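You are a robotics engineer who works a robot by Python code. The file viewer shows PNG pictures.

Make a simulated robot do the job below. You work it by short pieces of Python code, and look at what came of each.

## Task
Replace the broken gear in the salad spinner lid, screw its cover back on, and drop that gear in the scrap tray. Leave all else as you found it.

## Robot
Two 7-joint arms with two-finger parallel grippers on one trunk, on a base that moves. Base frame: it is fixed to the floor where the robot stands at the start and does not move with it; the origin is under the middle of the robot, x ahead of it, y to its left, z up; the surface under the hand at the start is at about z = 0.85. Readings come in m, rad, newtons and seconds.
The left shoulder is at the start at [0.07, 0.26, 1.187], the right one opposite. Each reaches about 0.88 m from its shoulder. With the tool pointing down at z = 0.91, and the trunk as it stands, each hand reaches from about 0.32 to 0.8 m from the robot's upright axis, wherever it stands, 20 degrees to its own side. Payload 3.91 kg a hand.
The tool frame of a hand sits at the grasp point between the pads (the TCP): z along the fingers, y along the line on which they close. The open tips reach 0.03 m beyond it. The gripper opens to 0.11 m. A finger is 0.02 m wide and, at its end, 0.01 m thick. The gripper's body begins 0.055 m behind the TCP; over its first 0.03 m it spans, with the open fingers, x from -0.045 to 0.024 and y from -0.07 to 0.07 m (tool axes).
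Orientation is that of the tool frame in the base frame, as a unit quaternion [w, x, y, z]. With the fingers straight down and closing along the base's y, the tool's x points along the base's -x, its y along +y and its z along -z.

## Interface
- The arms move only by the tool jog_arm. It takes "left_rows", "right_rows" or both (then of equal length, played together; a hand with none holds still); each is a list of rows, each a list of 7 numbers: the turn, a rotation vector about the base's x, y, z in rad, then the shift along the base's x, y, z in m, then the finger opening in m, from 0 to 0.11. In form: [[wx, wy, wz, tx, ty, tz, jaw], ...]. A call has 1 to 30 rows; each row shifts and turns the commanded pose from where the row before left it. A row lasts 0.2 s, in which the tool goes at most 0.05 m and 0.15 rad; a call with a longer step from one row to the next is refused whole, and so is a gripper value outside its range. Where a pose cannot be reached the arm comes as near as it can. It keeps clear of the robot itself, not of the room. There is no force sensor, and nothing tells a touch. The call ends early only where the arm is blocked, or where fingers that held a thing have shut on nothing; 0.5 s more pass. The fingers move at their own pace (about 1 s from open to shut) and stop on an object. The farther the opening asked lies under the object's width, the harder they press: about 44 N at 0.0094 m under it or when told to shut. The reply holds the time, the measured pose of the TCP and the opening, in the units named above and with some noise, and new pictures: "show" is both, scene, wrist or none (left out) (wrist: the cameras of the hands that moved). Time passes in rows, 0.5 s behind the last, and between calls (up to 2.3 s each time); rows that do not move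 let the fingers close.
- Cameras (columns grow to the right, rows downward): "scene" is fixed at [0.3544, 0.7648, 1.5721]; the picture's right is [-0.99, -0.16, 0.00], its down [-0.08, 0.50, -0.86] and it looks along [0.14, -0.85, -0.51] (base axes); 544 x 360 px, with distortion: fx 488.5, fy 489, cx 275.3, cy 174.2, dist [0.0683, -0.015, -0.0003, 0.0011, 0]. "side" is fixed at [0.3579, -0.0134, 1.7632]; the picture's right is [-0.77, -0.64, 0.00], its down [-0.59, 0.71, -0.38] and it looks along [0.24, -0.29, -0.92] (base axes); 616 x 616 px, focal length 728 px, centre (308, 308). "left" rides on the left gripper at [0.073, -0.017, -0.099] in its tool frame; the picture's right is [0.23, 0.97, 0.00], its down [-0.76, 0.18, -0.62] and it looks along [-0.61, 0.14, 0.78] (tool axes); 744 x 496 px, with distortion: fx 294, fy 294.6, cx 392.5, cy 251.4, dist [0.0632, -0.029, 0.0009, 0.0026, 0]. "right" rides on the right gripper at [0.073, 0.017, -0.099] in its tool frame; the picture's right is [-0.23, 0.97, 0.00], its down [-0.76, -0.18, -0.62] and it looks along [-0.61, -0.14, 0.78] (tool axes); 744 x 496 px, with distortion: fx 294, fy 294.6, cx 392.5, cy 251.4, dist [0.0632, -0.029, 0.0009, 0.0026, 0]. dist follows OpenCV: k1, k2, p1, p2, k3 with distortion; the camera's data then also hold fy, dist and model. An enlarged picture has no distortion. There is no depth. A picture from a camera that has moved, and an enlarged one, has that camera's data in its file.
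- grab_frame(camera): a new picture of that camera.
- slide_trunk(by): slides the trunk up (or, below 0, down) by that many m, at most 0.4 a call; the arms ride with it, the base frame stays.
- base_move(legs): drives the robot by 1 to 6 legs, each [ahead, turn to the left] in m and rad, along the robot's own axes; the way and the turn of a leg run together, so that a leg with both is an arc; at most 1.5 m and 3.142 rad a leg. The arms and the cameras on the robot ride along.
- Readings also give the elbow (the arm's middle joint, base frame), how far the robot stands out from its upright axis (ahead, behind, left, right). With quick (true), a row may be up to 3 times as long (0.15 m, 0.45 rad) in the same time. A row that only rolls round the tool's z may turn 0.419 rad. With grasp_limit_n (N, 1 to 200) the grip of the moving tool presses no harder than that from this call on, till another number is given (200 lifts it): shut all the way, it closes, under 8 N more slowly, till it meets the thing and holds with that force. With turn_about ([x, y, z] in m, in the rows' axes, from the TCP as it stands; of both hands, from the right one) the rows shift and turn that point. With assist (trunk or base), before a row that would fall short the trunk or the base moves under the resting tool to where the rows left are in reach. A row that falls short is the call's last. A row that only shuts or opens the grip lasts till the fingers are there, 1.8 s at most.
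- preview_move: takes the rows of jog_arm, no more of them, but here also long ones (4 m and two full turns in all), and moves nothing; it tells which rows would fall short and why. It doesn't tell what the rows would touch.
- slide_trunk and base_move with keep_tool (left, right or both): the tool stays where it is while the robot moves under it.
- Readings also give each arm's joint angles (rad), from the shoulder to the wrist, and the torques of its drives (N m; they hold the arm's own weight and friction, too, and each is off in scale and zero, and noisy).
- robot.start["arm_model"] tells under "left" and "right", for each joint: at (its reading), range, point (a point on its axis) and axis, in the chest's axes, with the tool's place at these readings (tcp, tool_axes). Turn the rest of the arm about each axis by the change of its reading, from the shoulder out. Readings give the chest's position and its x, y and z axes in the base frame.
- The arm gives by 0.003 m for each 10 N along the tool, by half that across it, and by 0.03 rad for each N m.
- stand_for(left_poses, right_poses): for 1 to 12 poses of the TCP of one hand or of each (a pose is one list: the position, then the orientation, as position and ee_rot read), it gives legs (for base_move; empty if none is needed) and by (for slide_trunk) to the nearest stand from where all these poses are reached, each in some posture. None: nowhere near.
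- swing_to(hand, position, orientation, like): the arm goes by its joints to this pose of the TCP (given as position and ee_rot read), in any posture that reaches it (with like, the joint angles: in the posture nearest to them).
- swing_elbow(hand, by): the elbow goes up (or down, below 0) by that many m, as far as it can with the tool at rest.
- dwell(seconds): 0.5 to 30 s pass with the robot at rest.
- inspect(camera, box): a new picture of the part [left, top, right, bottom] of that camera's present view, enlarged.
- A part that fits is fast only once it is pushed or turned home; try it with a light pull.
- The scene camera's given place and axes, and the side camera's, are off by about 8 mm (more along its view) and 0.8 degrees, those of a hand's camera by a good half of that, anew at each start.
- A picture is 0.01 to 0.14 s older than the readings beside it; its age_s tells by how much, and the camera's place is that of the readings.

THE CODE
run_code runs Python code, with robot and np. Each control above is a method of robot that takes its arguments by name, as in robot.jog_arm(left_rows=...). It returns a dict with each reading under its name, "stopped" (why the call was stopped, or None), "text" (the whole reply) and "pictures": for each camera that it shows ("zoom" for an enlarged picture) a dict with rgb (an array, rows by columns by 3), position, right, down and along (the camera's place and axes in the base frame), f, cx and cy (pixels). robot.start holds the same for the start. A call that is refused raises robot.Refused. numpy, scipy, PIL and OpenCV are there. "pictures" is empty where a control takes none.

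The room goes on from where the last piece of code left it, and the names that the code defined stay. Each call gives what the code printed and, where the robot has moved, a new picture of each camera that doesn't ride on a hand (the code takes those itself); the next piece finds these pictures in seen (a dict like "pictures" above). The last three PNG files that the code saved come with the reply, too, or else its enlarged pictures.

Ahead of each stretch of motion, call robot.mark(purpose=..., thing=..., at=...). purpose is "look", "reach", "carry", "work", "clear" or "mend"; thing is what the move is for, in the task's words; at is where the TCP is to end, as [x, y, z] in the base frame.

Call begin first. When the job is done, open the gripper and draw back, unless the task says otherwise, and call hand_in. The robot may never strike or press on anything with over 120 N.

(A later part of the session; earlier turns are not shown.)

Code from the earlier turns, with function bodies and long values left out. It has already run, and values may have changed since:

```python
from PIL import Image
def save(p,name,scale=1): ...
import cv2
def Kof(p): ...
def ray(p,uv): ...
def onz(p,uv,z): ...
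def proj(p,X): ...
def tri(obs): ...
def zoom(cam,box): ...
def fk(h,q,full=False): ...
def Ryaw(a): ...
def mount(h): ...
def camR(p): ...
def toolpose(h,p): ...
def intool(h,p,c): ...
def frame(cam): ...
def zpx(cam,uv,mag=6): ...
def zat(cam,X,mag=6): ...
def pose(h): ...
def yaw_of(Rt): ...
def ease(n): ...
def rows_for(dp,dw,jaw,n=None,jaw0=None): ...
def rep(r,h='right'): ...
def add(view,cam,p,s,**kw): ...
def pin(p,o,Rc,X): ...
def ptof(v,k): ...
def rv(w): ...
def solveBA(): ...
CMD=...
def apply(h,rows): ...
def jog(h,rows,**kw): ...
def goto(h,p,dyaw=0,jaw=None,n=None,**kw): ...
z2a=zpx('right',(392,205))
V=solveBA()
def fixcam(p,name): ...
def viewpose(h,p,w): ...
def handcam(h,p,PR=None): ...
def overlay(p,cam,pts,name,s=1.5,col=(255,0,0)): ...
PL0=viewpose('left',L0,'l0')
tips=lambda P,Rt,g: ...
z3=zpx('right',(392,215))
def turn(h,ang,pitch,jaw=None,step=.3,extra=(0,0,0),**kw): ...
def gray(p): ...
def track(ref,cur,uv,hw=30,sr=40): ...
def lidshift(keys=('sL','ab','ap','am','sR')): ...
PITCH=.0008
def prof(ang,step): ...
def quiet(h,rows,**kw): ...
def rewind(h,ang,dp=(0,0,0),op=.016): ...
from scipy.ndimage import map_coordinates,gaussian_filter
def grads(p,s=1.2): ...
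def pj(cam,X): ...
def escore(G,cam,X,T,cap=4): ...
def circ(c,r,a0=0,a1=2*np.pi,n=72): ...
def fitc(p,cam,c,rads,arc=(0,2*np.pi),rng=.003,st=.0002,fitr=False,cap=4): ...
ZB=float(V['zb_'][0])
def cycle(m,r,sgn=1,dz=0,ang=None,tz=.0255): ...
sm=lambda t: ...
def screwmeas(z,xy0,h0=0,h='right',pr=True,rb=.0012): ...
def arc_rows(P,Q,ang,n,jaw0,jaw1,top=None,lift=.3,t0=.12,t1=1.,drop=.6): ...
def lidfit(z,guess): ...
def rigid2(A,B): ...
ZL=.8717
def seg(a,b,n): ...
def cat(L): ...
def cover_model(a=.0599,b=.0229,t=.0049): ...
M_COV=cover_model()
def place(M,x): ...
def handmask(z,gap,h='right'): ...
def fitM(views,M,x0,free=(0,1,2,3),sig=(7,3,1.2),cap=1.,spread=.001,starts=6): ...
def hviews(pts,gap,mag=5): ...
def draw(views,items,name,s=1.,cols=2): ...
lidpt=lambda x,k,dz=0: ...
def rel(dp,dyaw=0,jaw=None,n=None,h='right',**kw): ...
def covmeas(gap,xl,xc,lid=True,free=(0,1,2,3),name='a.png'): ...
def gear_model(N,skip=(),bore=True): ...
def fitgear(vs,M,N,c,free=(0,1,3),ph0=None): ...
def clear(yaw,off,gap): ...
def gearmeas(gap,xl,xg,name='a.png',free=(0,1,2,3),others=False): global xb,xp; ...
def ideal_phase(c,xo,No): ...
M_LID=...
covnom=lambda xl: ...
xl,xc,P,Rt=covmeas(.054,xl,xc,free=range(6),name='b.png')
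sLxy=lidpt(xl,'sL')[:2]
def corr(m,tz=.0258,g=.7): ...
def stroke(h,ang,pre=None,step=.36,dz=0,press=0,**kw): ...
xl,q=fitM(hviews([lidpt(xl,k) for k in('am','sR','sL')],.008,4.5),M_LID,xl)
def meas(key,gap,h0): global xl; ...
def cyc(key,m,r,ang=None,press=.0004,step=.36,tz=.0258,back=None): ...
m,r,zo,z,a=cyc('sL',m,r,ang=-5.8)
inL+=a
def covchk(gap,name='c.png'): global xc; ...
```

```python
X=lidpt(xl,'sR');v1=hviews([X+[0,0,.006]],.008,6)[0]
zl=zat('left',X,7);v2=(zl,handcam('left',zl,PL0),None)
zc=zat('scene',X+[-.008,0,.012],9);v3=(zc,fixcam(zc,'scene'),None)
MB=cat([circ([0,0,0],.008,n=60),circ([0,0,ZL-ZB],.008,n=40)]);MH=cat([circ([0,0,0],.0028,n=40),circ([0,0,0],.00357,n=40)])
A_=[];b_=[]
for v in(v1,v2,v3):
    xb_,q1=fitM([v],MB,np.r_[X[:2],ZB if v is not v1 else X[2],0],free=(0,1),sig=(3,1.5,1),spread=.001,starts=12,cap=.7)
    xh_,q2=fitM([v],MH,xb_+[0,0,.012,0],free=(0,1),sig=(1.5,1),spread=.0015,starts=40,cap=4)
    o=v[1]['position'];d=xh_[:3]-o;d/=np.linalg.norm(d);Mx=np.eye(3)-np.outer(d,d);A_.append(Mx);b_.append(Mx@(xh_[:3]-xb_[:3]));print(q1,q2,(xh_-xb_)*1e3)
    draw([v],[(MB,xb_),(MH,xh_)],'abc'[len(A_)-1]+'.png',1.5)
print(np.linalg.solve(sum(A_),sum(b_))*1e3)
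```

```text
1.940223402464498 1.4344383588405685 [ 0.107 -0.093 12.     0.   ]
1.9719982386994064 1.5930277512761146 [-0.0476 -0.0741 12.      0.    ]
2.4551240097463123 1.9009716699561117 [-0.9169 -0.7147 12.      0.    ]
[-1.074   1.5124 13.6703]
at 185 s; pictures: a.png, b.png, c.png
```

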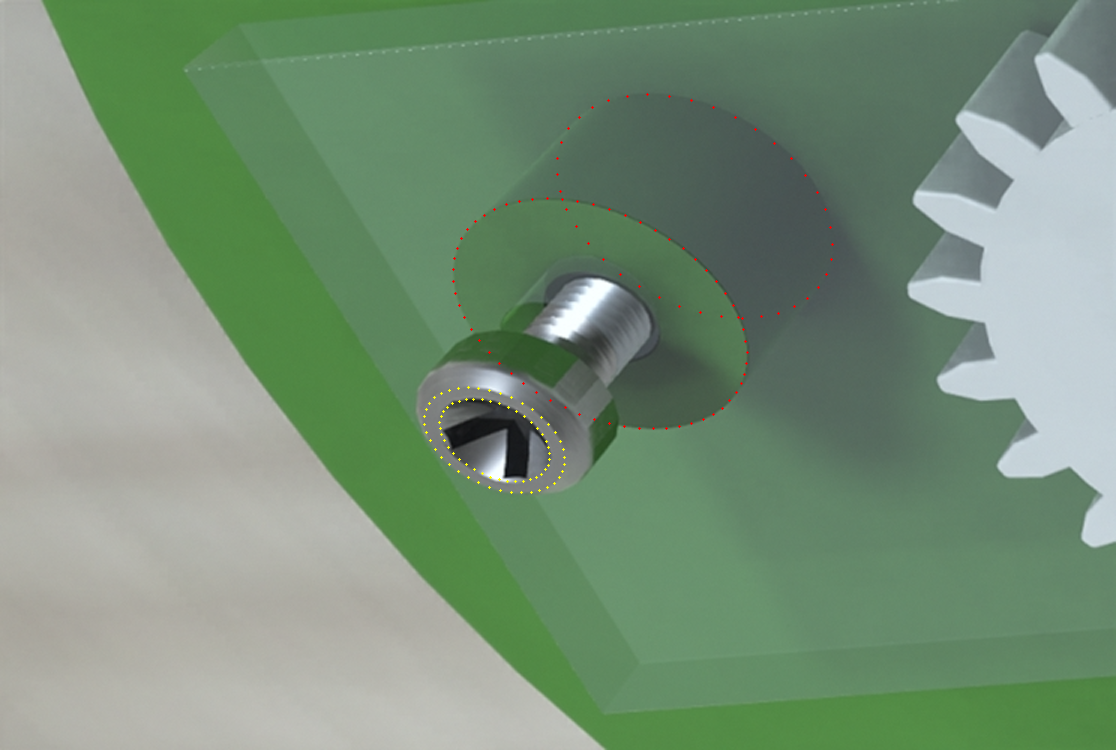

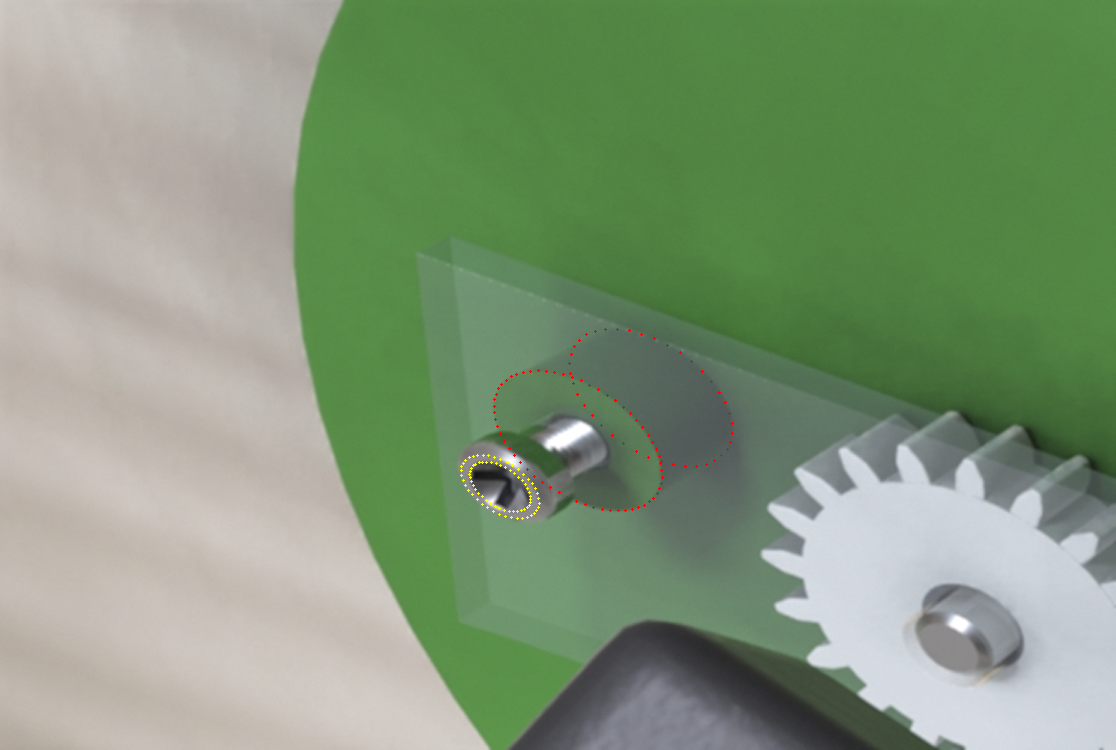

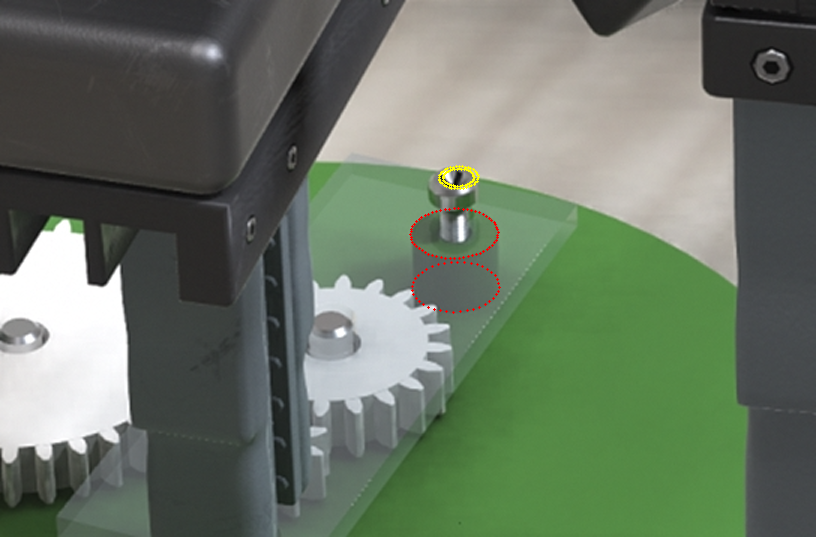

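```python
def polar(z,m):
    c=handcam('right',z);H=m['H']+[0,0,xl[2]-ZB];a=np.radians(np.arange(360));Rt=toolpose('right',z)[1]
    X=np.array([H+rr*(np.outer(np.cos(a),Rt[:,0])+np.outer(np.sin(a),Rt[:,1])) for rr in np.linspace(.0016,.0026,6)]).reshape(-1,3)
    u=pj(c,X);g=map_coordinates(gray(z),[u[:,1],u[:,0]],order=1).reshape(6,360);g=np.abs(gaussian_filter(np.log(g+20),(0,3),order=(0,1),mode='wrap'));return g-g.mean()
def slip(p0,p1):
    s=np.arange(-30,31);c=[(p0*np.roll(p1,-k,1)).sum()/np.sqrt((p0**2).sum()*(p1**2).sum()) for k in s];return s[np.argmax(c)],round(float(max(c)),2)
def snug(key,m,r,z,step=.25,nmax=10):
    tot=0;p0=polar(z,m)
    for i in range(nmax):
        if r['right_joint angles'][6]+step>2.97: print('wrist end');break
        y0_=xl[3];r=quiet('right',[[0,0,-step/2,0,0,-.00004,0]]*2);tot-=step
        vs=hviews([lidpt(xl,k) for k in('am','sR','sL','ab')],.008,2.5);Gs=[grads(v[0],2) for v in vs];S=lidpt(xl,key)
        def rot(d): return np.r_[S+rv([0,0,d])@(xl[:3]-S),xl[3]+d]
        ds=np.arange(-step-.02,.02,.004);sc=[sum(escore(G,v[1],*place(M_LID,rot(d)),.5) for G,v in zip(Gs,vs)) for d in ds]
        globals()['xl']=rot(ds[np.argmax(sc)])
        m,z=meas(key,.008,0);p1=polar(z,m);sl=slip(p0,p1);p0=p1
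        print('step',i,'lid turned %.3f'%(xl[3]-y0_),'slip',sl,'yaw %.3f'%yaw_of(m['R']),'tau7',r['right_joint torques'][6],'gap',r['right_finger_gap'])
        if abs(xl[3]-y0_)>.02 or abs(sl[0])>=3 or sl[1]<.4: break
    return m,r,z,tot
m,r,zo,z,a=cyc('sL',m,r,ang=-3.2,tz=.0267,press=.0005,step=.3);inL+=a
save(z,'a.png',1.5)
m,r,z,a=snug('sL',m,r,z);inL+=a;print(inL)
save(z,'b.png',1.5);covchk(.008)
```

```text
lid [ 0.5945 -0.1302  0.8848  0.0508] q2.18
   boss [ 0.5921 -0.1004] rise 0.44 mm side -0.00 head in tool [-0.2   0.02 25.51] Pz 0.9184 q 3.0 2.2
  lid [ 0.5959 -0.1315  0.8838  0.0353] q2.91
   boss [ 0.5941 -0.1016] rise 0.23 mm side -0.00 head in tool [ 0.26 -0.04 25.98] Pz 0.9186 q 2.2 1.3
turned -3.20 gap 0.0078 [1.765, 0.12, -1.99, 1.309, -1.236, 0.286, 0.244] [20.58, 2.14, 4.84, -4.41, -0.25, 0.04, -0.09]
  lid [ 0.5937 -0.1297  0.8824  0.0232] q2.84
   boss [ 0.5921 -0.0999] rise 0.29 mm side 0.09 head in tool [ 0.19 -0.04 25.85] Pz 0.9186 q 2.3 1.1
step 0 lid turned -0.012 slip (np.int64(-4), 0.49) yaw 2.276 tau7 -0.15 gap 0.0075
-26.317999999999998
cover off nominal (u,v,z mm; mrad) [-0.18  0.17 -0.18] -24.9 q3.04
at 193 s; pictures: scene, side, a.png, b.png, c.png
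```

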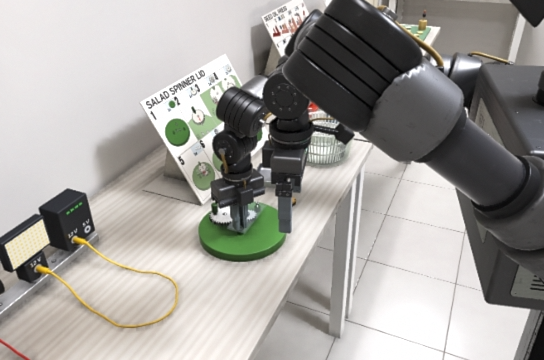

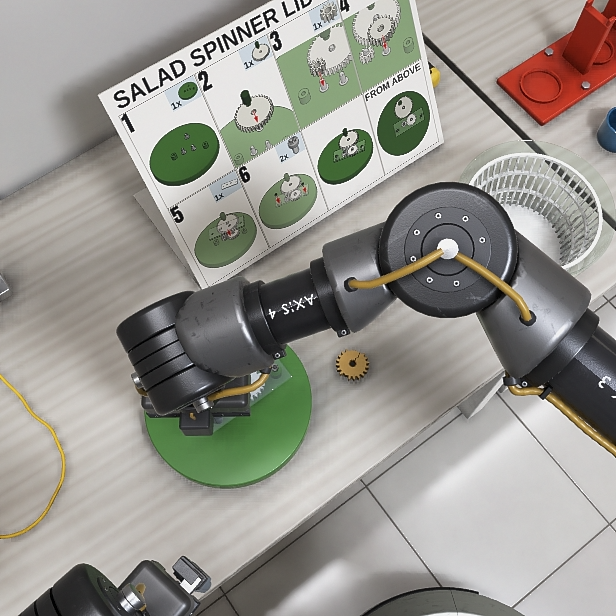

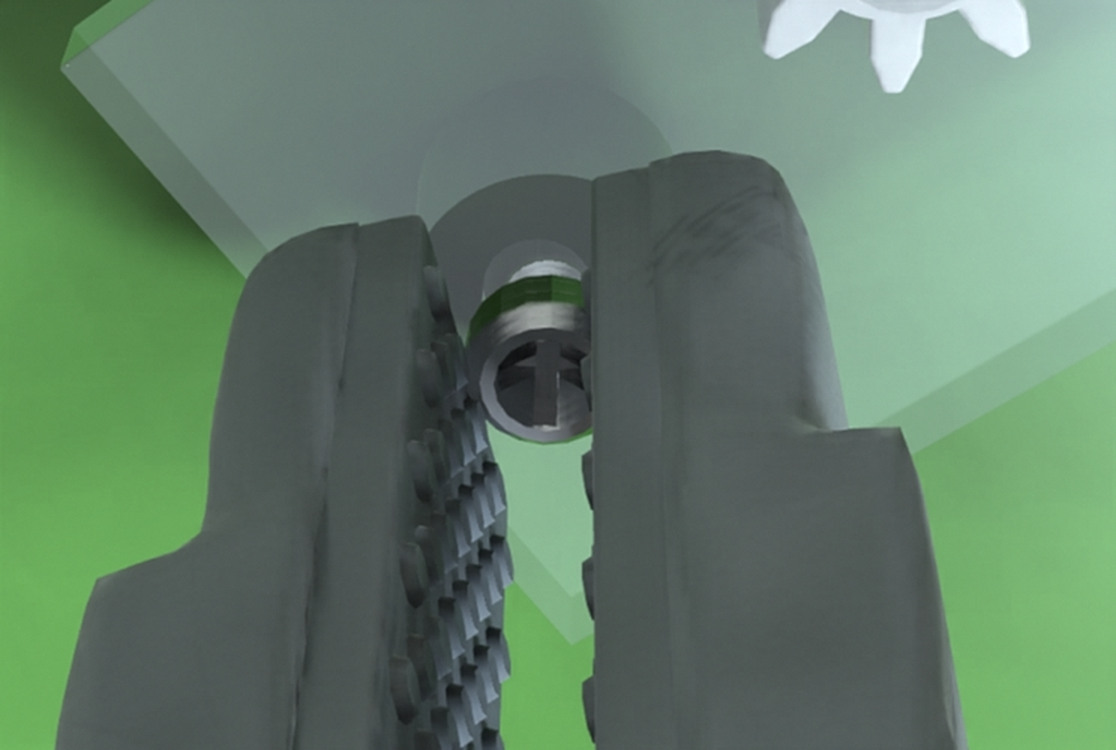

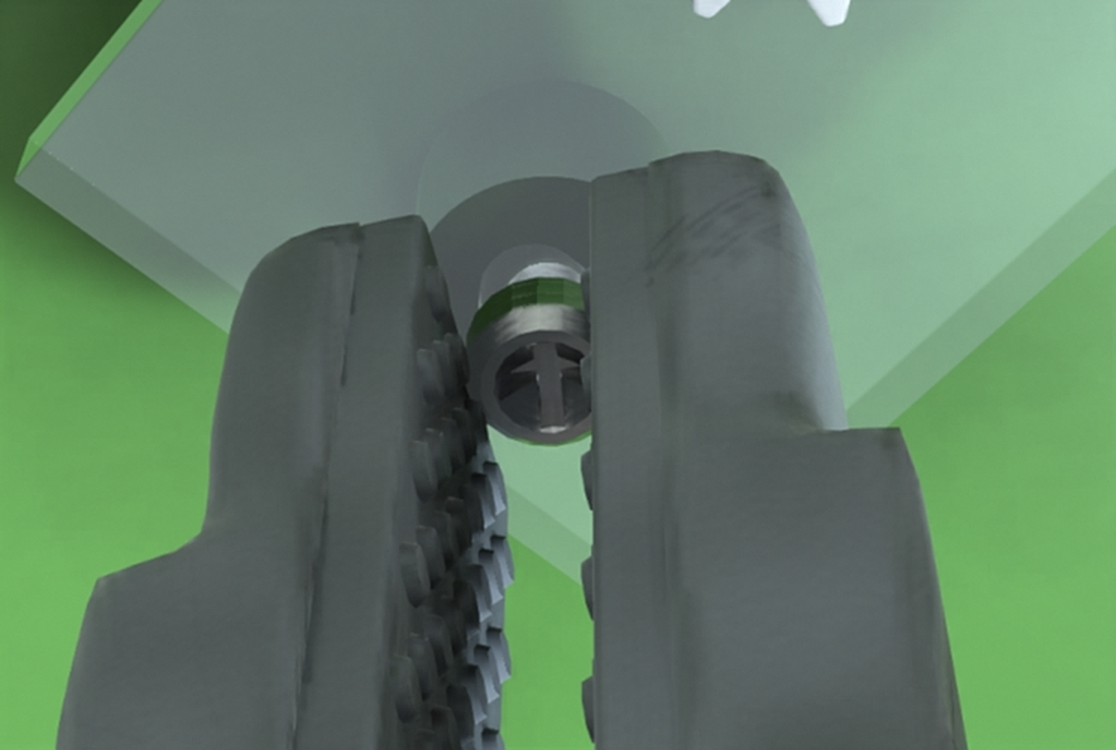

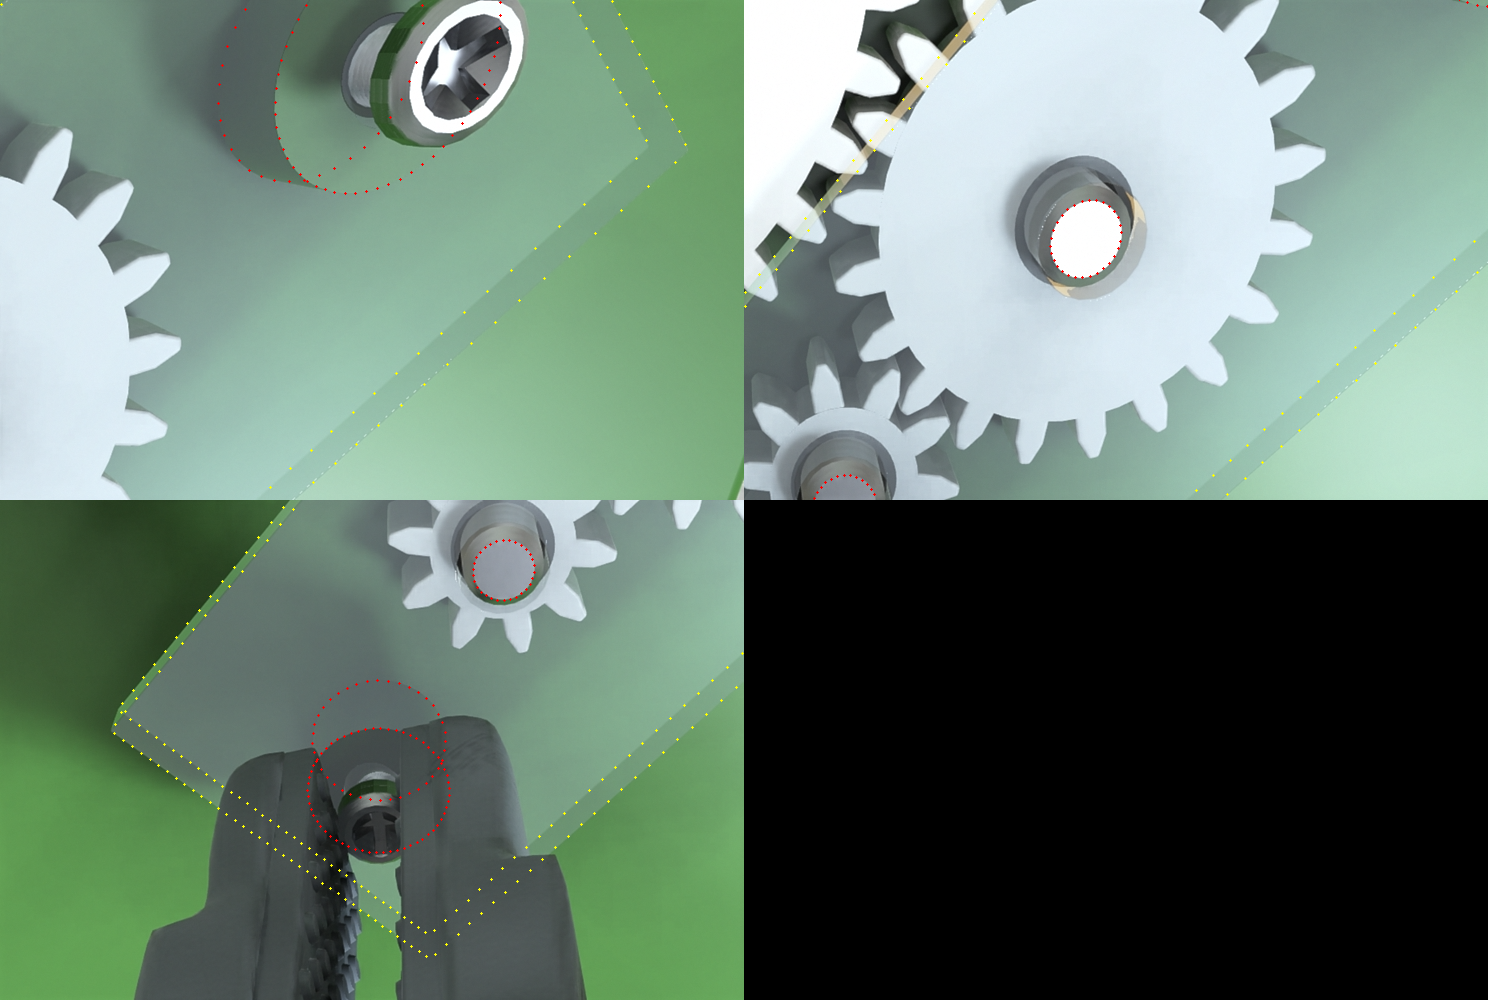

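```python
def crop(z,s=4): return cv2.resize(z['rgb'][170:310,295:435],None,fx=s*.7,fy=s*.7,interpolation=cv2.INTER_CUBIC)
def bright(im): return (255*(im/255.)**.6).astype(np.uint8)
HS=[zo,z]
m,r,z,a=snug('sL',m,r,z,step=.3,nmax=1);inL+=a;HS.append(z)
Image.fromarray(bright(np.hstack([crop(h) for h in HS]))).save('a.png')
```

```text
lid [ 0.5945 -0.1306  0.8855  0.0192] q2.53
   boss [ 0.5929 -0.1016] rise -0.13 mm side 0.08 head in tool [ 1.08  0.23 24.36] Pz 0.9166 q 2.2 1.3
step 0 lid turned -0.004 slip (np.int64(-5), 0.26) yaw 1.970 tau7 -0.25 gap 0.0075
at 194 s; pictures: scene, side, a.png
```

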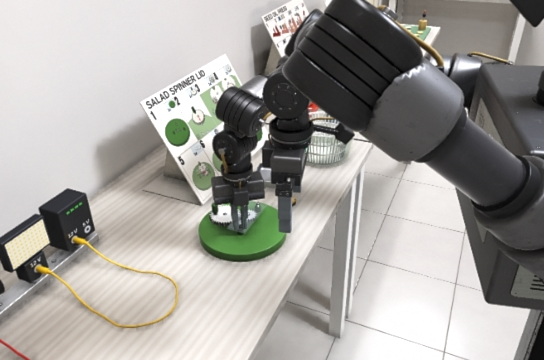

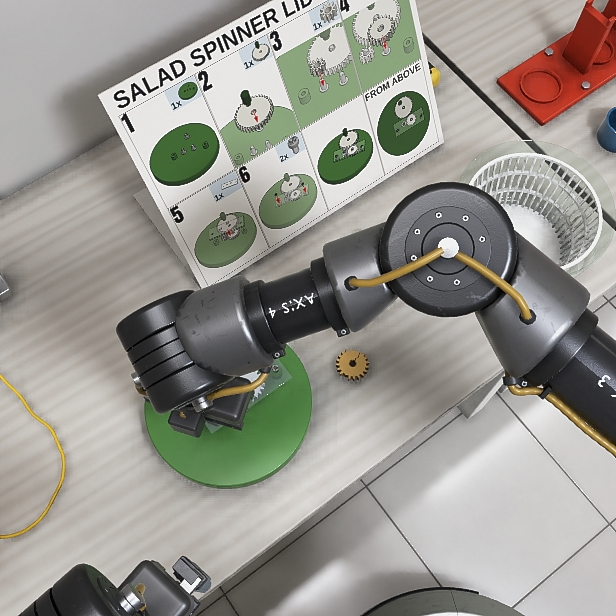

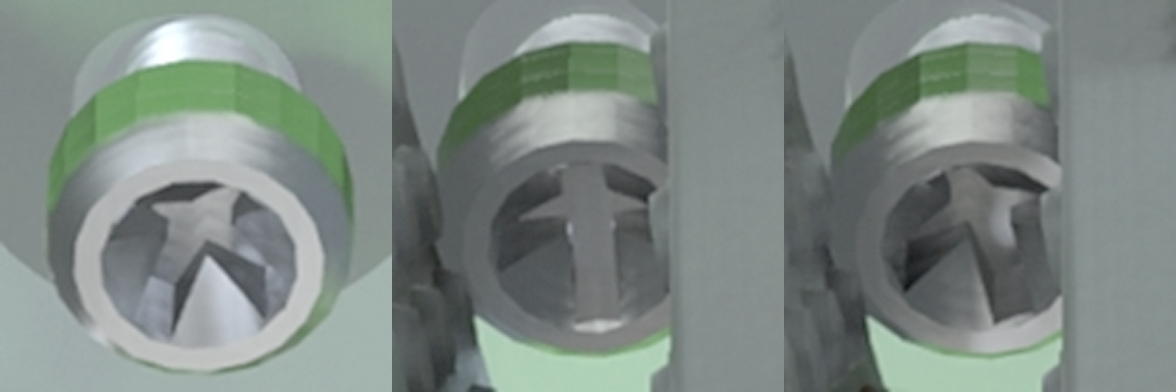

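```python
P,Rt=pose('right')
robot.mark(purpose='clear',thing='left screw of the cover',at=[float(P[0]),float(P[1]),0.935])
r=quiet('right',[[0]*6+[.016]])
m,zo=meas('sL',.016,0);save(zo,'a.png',1.5)
def seat(z,xy):
    cam=handcam('right',z);v=[(z,cam,handmask(z,.016))]
    xb_,q=fitM(v,circ([0,0,0],.008,n=120),np.r_[xy,ZB,0],free=(0,1,2),sig=(2,1),cap=.7,spread=.0006,starts=10)
    zc=dict(z);zc['position']=z['position']-[0,0,xb_[2]-ZB];print('z off',xb_[2]-ZB);return screwmeas(zc,xb_[:2],0)
seat(z3,V['sR']);seat(z2a,V['sR']);seat(zo,m['B'][:2]);screwmeas(zo,m['B'][:2],0)
save(zat('scene',[0.582,-0.11,0.895],12),'b.png',2)
```

```text
lid [ 0.5943 -0.1304  0.8837  0.0209] q2.78
   boss [ 0.5928 -0.1006] rise 0.14 mm side 0.01 head in tool [ 0.25  0.14 25.99] Pz 0.9185 q 3.0 2.1
z off -0.0014699426512977398
   boss [ 0.5729 -0.1948] rise 0.16 mm side 0.02 head in tool [ 0.43 -0.37 26.54] Pz 0.9191 q 3.0 2.2
z off -0.00011232607030964292
   boss [ 0.5719 -0.1939] rise 0.17 mm side 0.04 head in tool [ 0.85 -0.39 34.75] Pz 0.9273 q 2.4 1.7
z off 0.0003964380816319224
   boss [ 0.5928 -0.1008] rise 0.07 mm side 0.01 head in tool [ 0.43  0.18 25.7 ] Pz 0.9182 q 3.0 2.2
   boss [ 0.5928 -0.1006] rise 0.15 mm side 0.01 head in tool [ 0.23  0.14 26.01] Pz 0.9186 q 3.0 2.1
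at 195 s; pictures: scene, side, a.png, b.png
```

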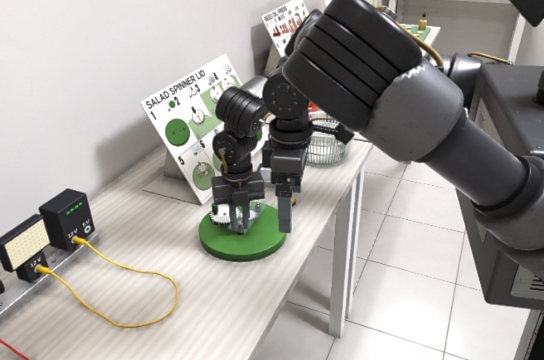

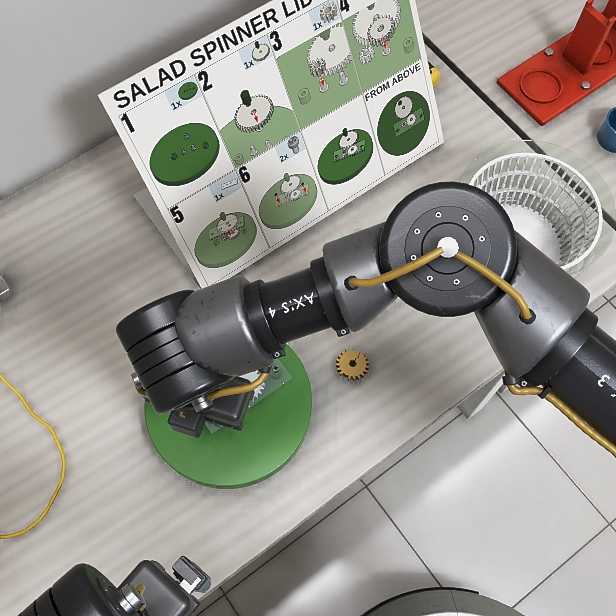

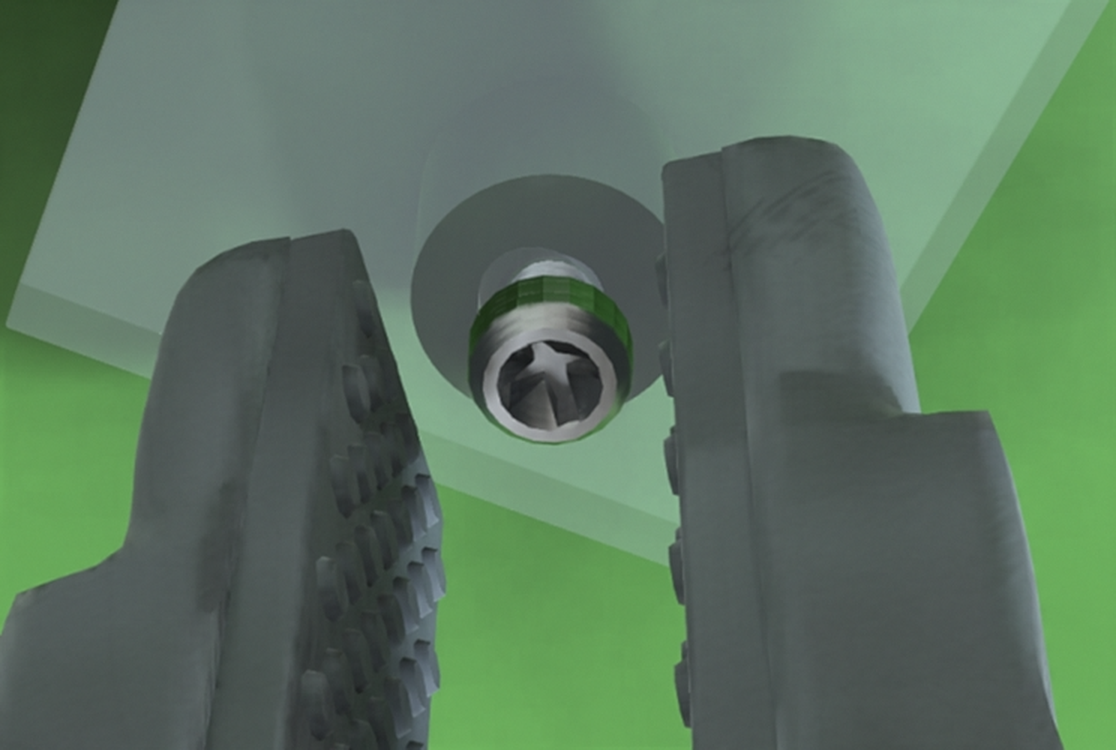

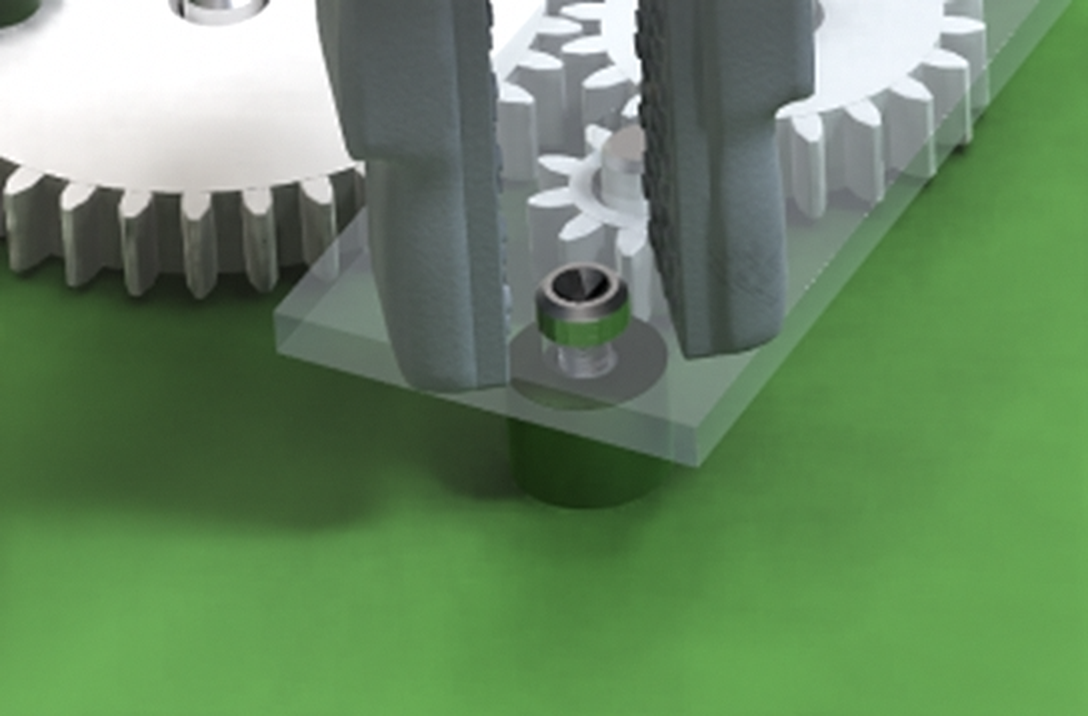

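```python
P,Rt=pose('right');sRxy=lidpt(xl,'sR')[:2];Q=np.r_[sRxy,xl[2]+.0465]
robot.mark(purpose='reach',thing='right screw of the cover',at=[*map(float,sRxy),0.921])
ang=5.75-yaw_of(Rt)
rows=arc_rows(P,Q,0,14,.016,.016,top=.936,lift=.3,t0=.1,t1=.85,drop=.7)
wy=np.r_[.1,.45,.85,[1]*9,.8,.35];wy=wy/wy.sum()*ang
for w,d in zip(rows,wy): w[2]=d
CMD['right']['p']=P.copy()
r=jog('right',rows,quick=True)
m,zo=meas('sR',.016,.003);save(zo,'a.png',1.5)
c=corr(m,.026);assert np.linalg.norm(c[:2])<.003
r=quiet('right',rows_for(c,[0,0,0],.016,n=3))
m,zo=meas('sR',.016,.003)
robot.mark(purpose='work',thing='right screw of the cover',at=[*map(float,sRxy),0.9185])
a=r['right_joint angles'][6]-2.92
c=corr(m,.026);assert np.linalg.norm(c)<.003
r=stroke('right',a,c,step=.3,press=.0008);inR=a
m,z=meas('sR',.008,.0025);print(a,r['right_joint angles'],r['right_finger_gap'])
save(z,'b.png',1.5);Image.fromarray(bright(np.hstack([crop(h) for h in(zo,z)]))).save('c.png')
```

```text
right t 198.2 stop None P [ 0.5729 -0.1945  0.9283] yaw -0.5238 z [-0.0004  0.0026 -1.    ] gap 0.0156 read [0.5723, -0.1949, 0.9287]
   q [1.951, 0.3, -2.279, 1.593, -0.97, 0.351, -2.918] tau [21.44, 0.56, 3.94, -5.15, -0.22, 0.05, -0.28] chest [-0.001, 0.0008, 1.1879]
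   cmd [ 0.5715 -0.1959  0.9302] yaw -0.5249
  lid [ 0.5938 -0.1285  0.8829  0.021 ] q2.02
   boss [ 0.571  -0.1939] rise 3.45 mm side 0.04 head in tool [ 1.81 -0.52 33.19] Pz 0.9290 q 2.2 1.6
  lid [ 0.5931 -0.1289  0.8841  0.0185] q2.00
   boss [ 0.5703 -0.1943] rise 3.36 mm side 0.04 head in tool [-0.6   0.01 25.52] Pz 0.9213 q 2.7 1.8
  lid [ 0.5934 -0.1301  0.8834  0.0172] q2.20
   boss [ 0.5704 -0.1954] rise 2.62 mm side 0.06 head in tool [ 0.96 -0.   26.48] Pz 0.9215 q 2.5 1.4
-5.827999999999999 [1.784, 0.375, -1.97, 1.538, -1.262, 0.208, 2.801] 0.0072
at 204 s; pictures: scene, side, a.png, b.png, c.png
```

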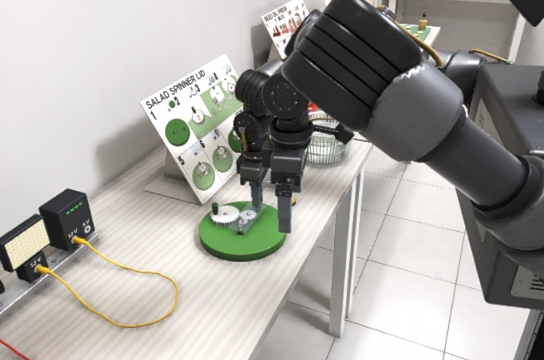

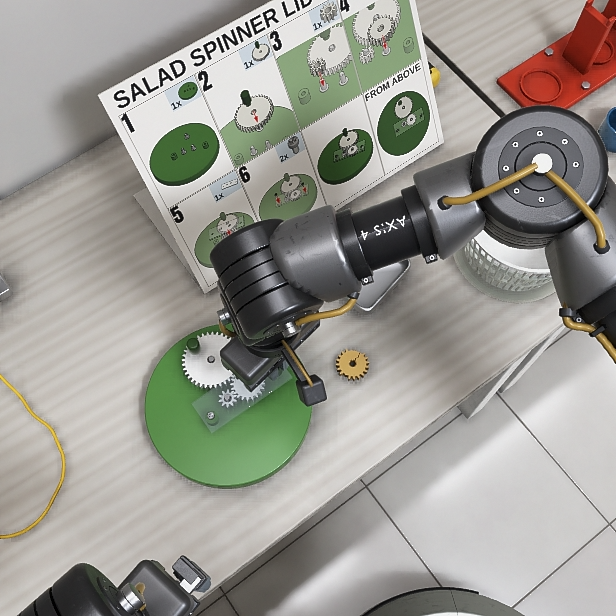

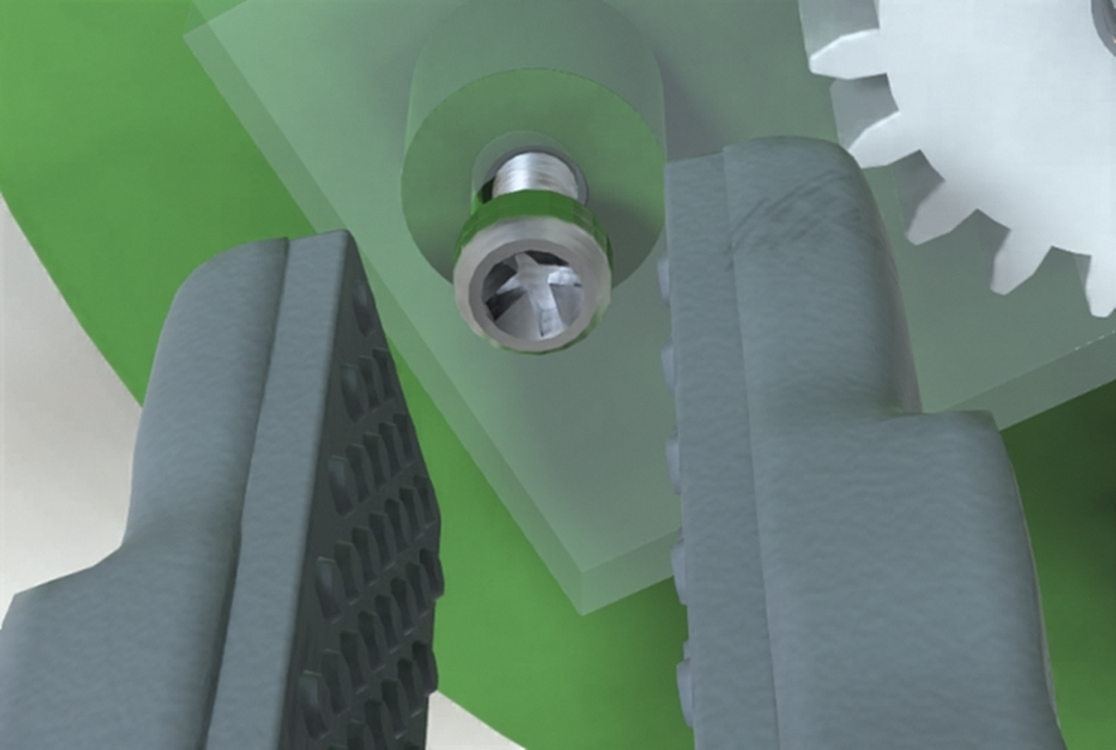

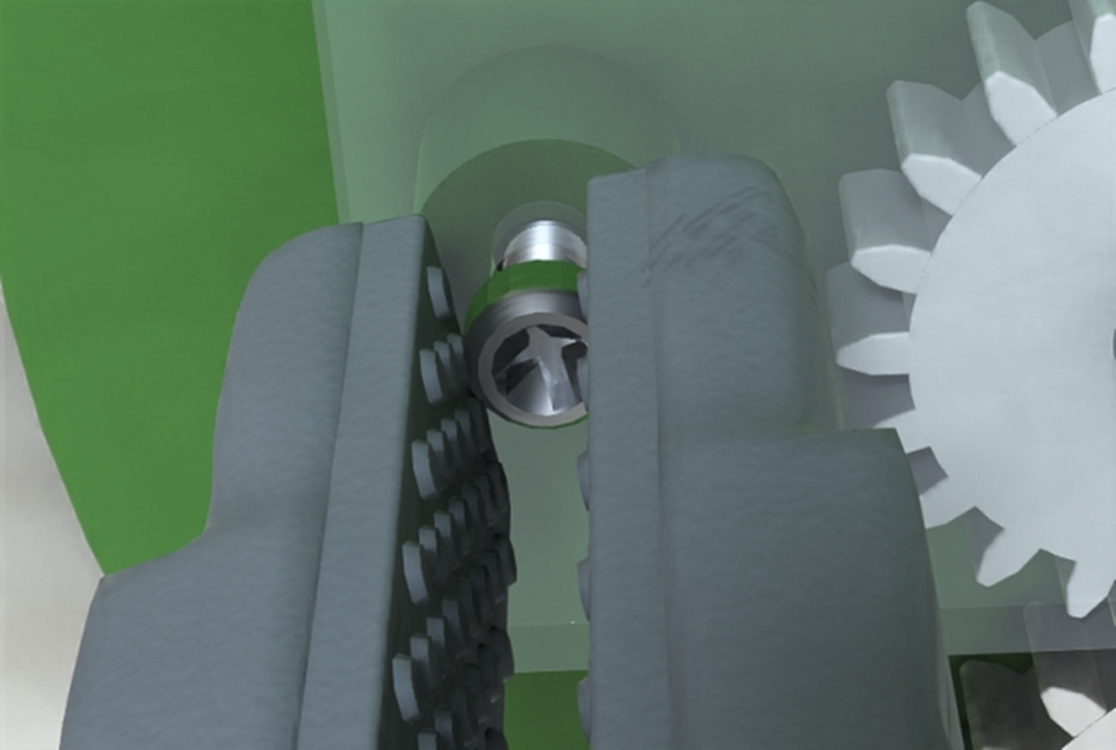

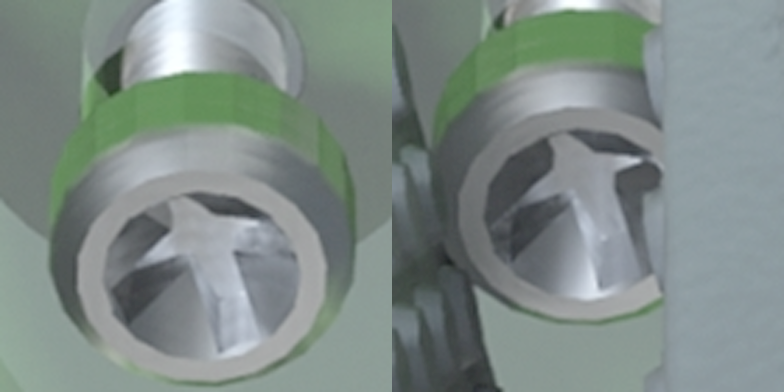

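```python
HS=[]
for i in range(3):
    h_=m['rise']
    m,r,zo,z,a=cyc('sR',m,r,ang=-5.75,back=5.75,tz=.0262,press=.0002);inR+=a;HS+=[zo,z]
    if h_-m['rise']<.0003: print('no advance');break
print(inR);Image.fromarray(bright(np.vstack([np.hstack([crop(h) for h in HS[k::2]]) for k in(0,1)]))).save('a.png')
```

```text
lid [ 0.593  -0.1314  0.8841  0.0174] q2.10
   boss [ 0.5701 -0.1967] rise 2.65 mm side 0.05 head in tool [ 1.34 -0.73 26.28] Pz 0.9214 q 2.7 1.8
  lid [ 0.5942 -0.1302  0.8836  0.0131] q2.25
   boss [ 0.5709 -0.1953] rise 1.87 mm side 0.11 head in tool [ 0.06  0.02 25.95] Pz 0.9202 q 2.2 1.5
turned -5.75 gap 0.0076 [1.787, 0.377, -1.977, 1.546, -1.251, 0.208, 2.812] [21.52, 0.89, 5.31, -3.81, -0.26, -0.19, -0.22]
  lid [ 0.5924 -0.1297  0.8839  0.0137] q2.14
   boss [ 0.5693 -0.195 ] rise 1.92 mm side 0.01 head in tool [ 0.17  0.23 26.12] Pz 0.9205 q 2.6 1.9
  lid [ 0.5938 -0.1301  0.8827  0.0079] q2.24
   boss [ 0.5702 -0.1952] rise 1.30 mm side 0.04 head in tool [ 0.06 -0.06 26.4 ] Pz 0.9201 q 2.2 1.5
turned -5.75 gap 0.0077 [1.791, 0.377, -1.983, 1.552, -1.248, 0.209, 2.819] [21.6, 1.26, 5.17, -3.84, -0.25, -0.06, -0.24]
  lid [ 0.5926 -0.1299  0.8825  0.0087] q2.09
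   boss [ 0.5691 -0.195 ] rise 1.18 mm side 0.01 head in tool [ 0.05 -0.57 27.06] Pz 0.9207 q 2.8 1.8
  lid [ 0.594  -0.1295  0.8837  0.0018] q2.28
   boss [ 0.5701 -0.1945] rise 0.41 mm side 0.05 head in tool [-0.57 -0.01 26.67] Pz 0.9195 q 2.1 1.4
turned -5.75 gap 0.0076 [1.761, 0.384, -1.929, 1.539, -1.292, 0.183, 2.803] [21.92, 0.71, 5.57, -4.61, -0.23, 0.03, -0.26]
-23.078
at 231 s; pictures: scene, side, a.png
```

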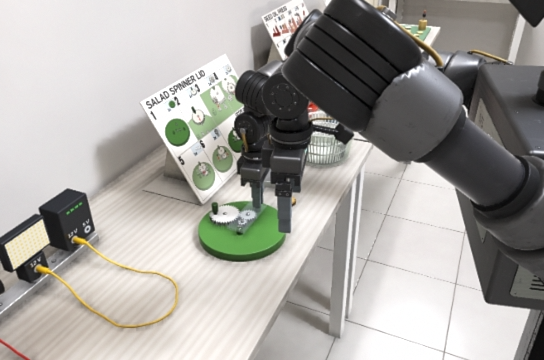

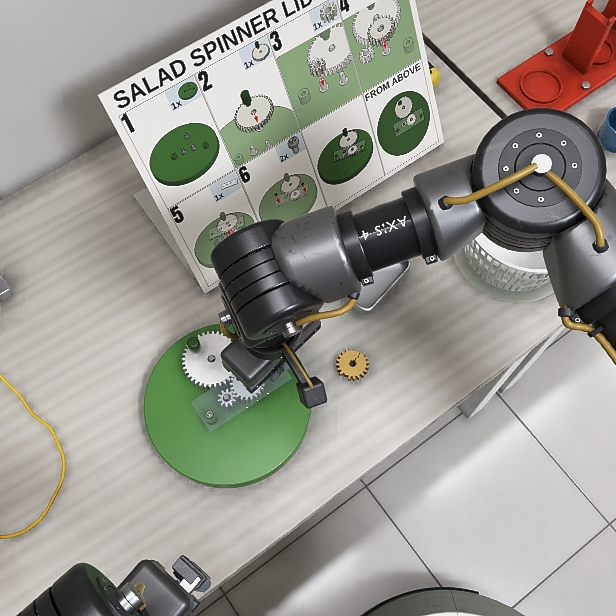

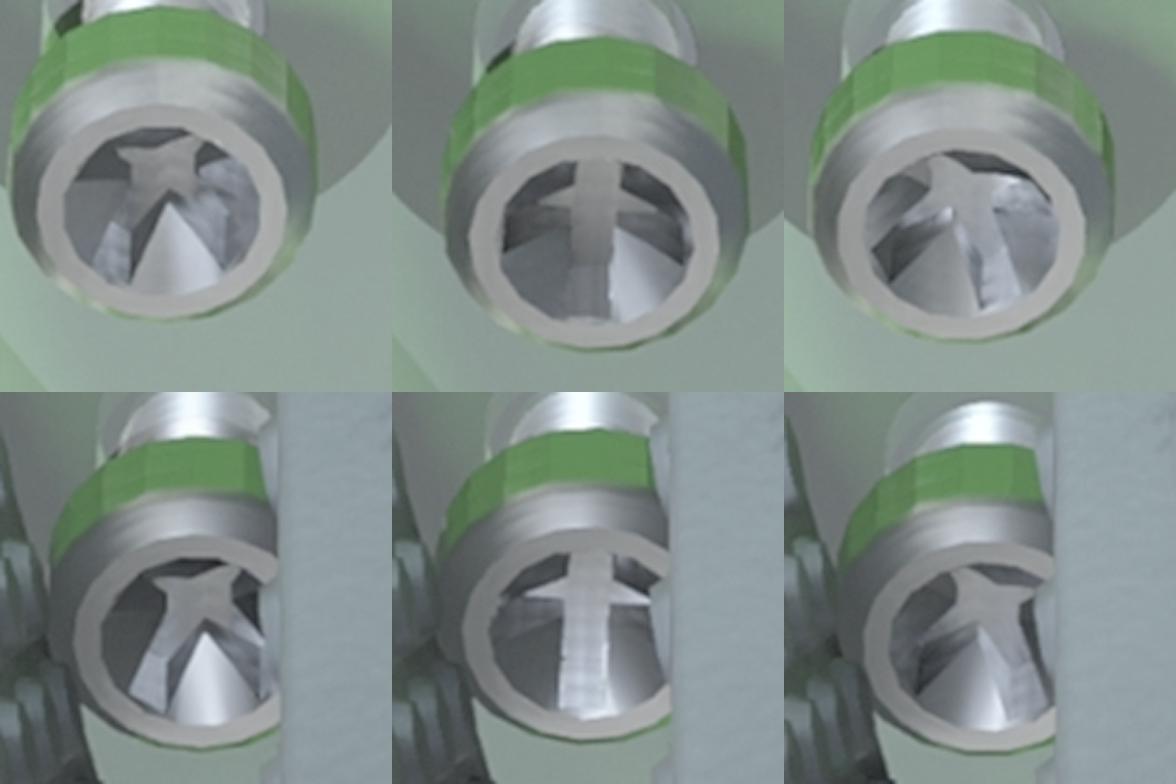

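```python
m,r,zo,z,a=cyc('sR',m,r,ang=-3.0,back=4.3,tz=.0268,press=.0003,step=.3);inR+=a;HS=[zo,z]
if xl[3]>-.06:
    m,r,z,a=snug('sR',m,r,z,step=.3,nmax=1);inR+=a;HS.append(z)
Image.fromarray(bright(np.hstack([crop(h) for h in HS]))).save('a.png');save(z,'b.png',1.5)
```

```text
lid [ 0.5969 -0.1298  0.8833  0.0047] q2.08
   boss [ 0.5732 -0.1948] rise 0.49 mm side 0.02 head in tool [ 1.16  0.18 26.67] Pz 0.9196 q 3.1 2.3
  lid [ 0.5933 -0.1321  0.8854  0.0001] q2.54
   boss [ 0.5689 -0.1968] rise -0.28 mm side 0.08 head in tool [ 1.98  0.39 24.62] Pz 0.9168 q 2.6 1.0
turned -3.00 gap 0.0074 [1.773, 0.382, -1.955, 1.543, -1.265, 0.199, 1.503] [21.39, 2.21, 4.94, -4.6, -0.32, -0.14, -0.26]
  lid [ 0.6002 -0.1294  0.8754 -0.0483] q1.75
   boss [ 0.5724 -0.1945] rise 1.47 mm side 0.18 head in tool [-3.32 -1.25 33.37] Pz 0.9273 q 2.6 1.0
step 0 lid turned -0.048 slip (np.int64(-29), 0.26) yaw 0.925 tau7 -0.13 gap 0.0075
at 238 s; pictures: scene, side, a.png, b.png
```

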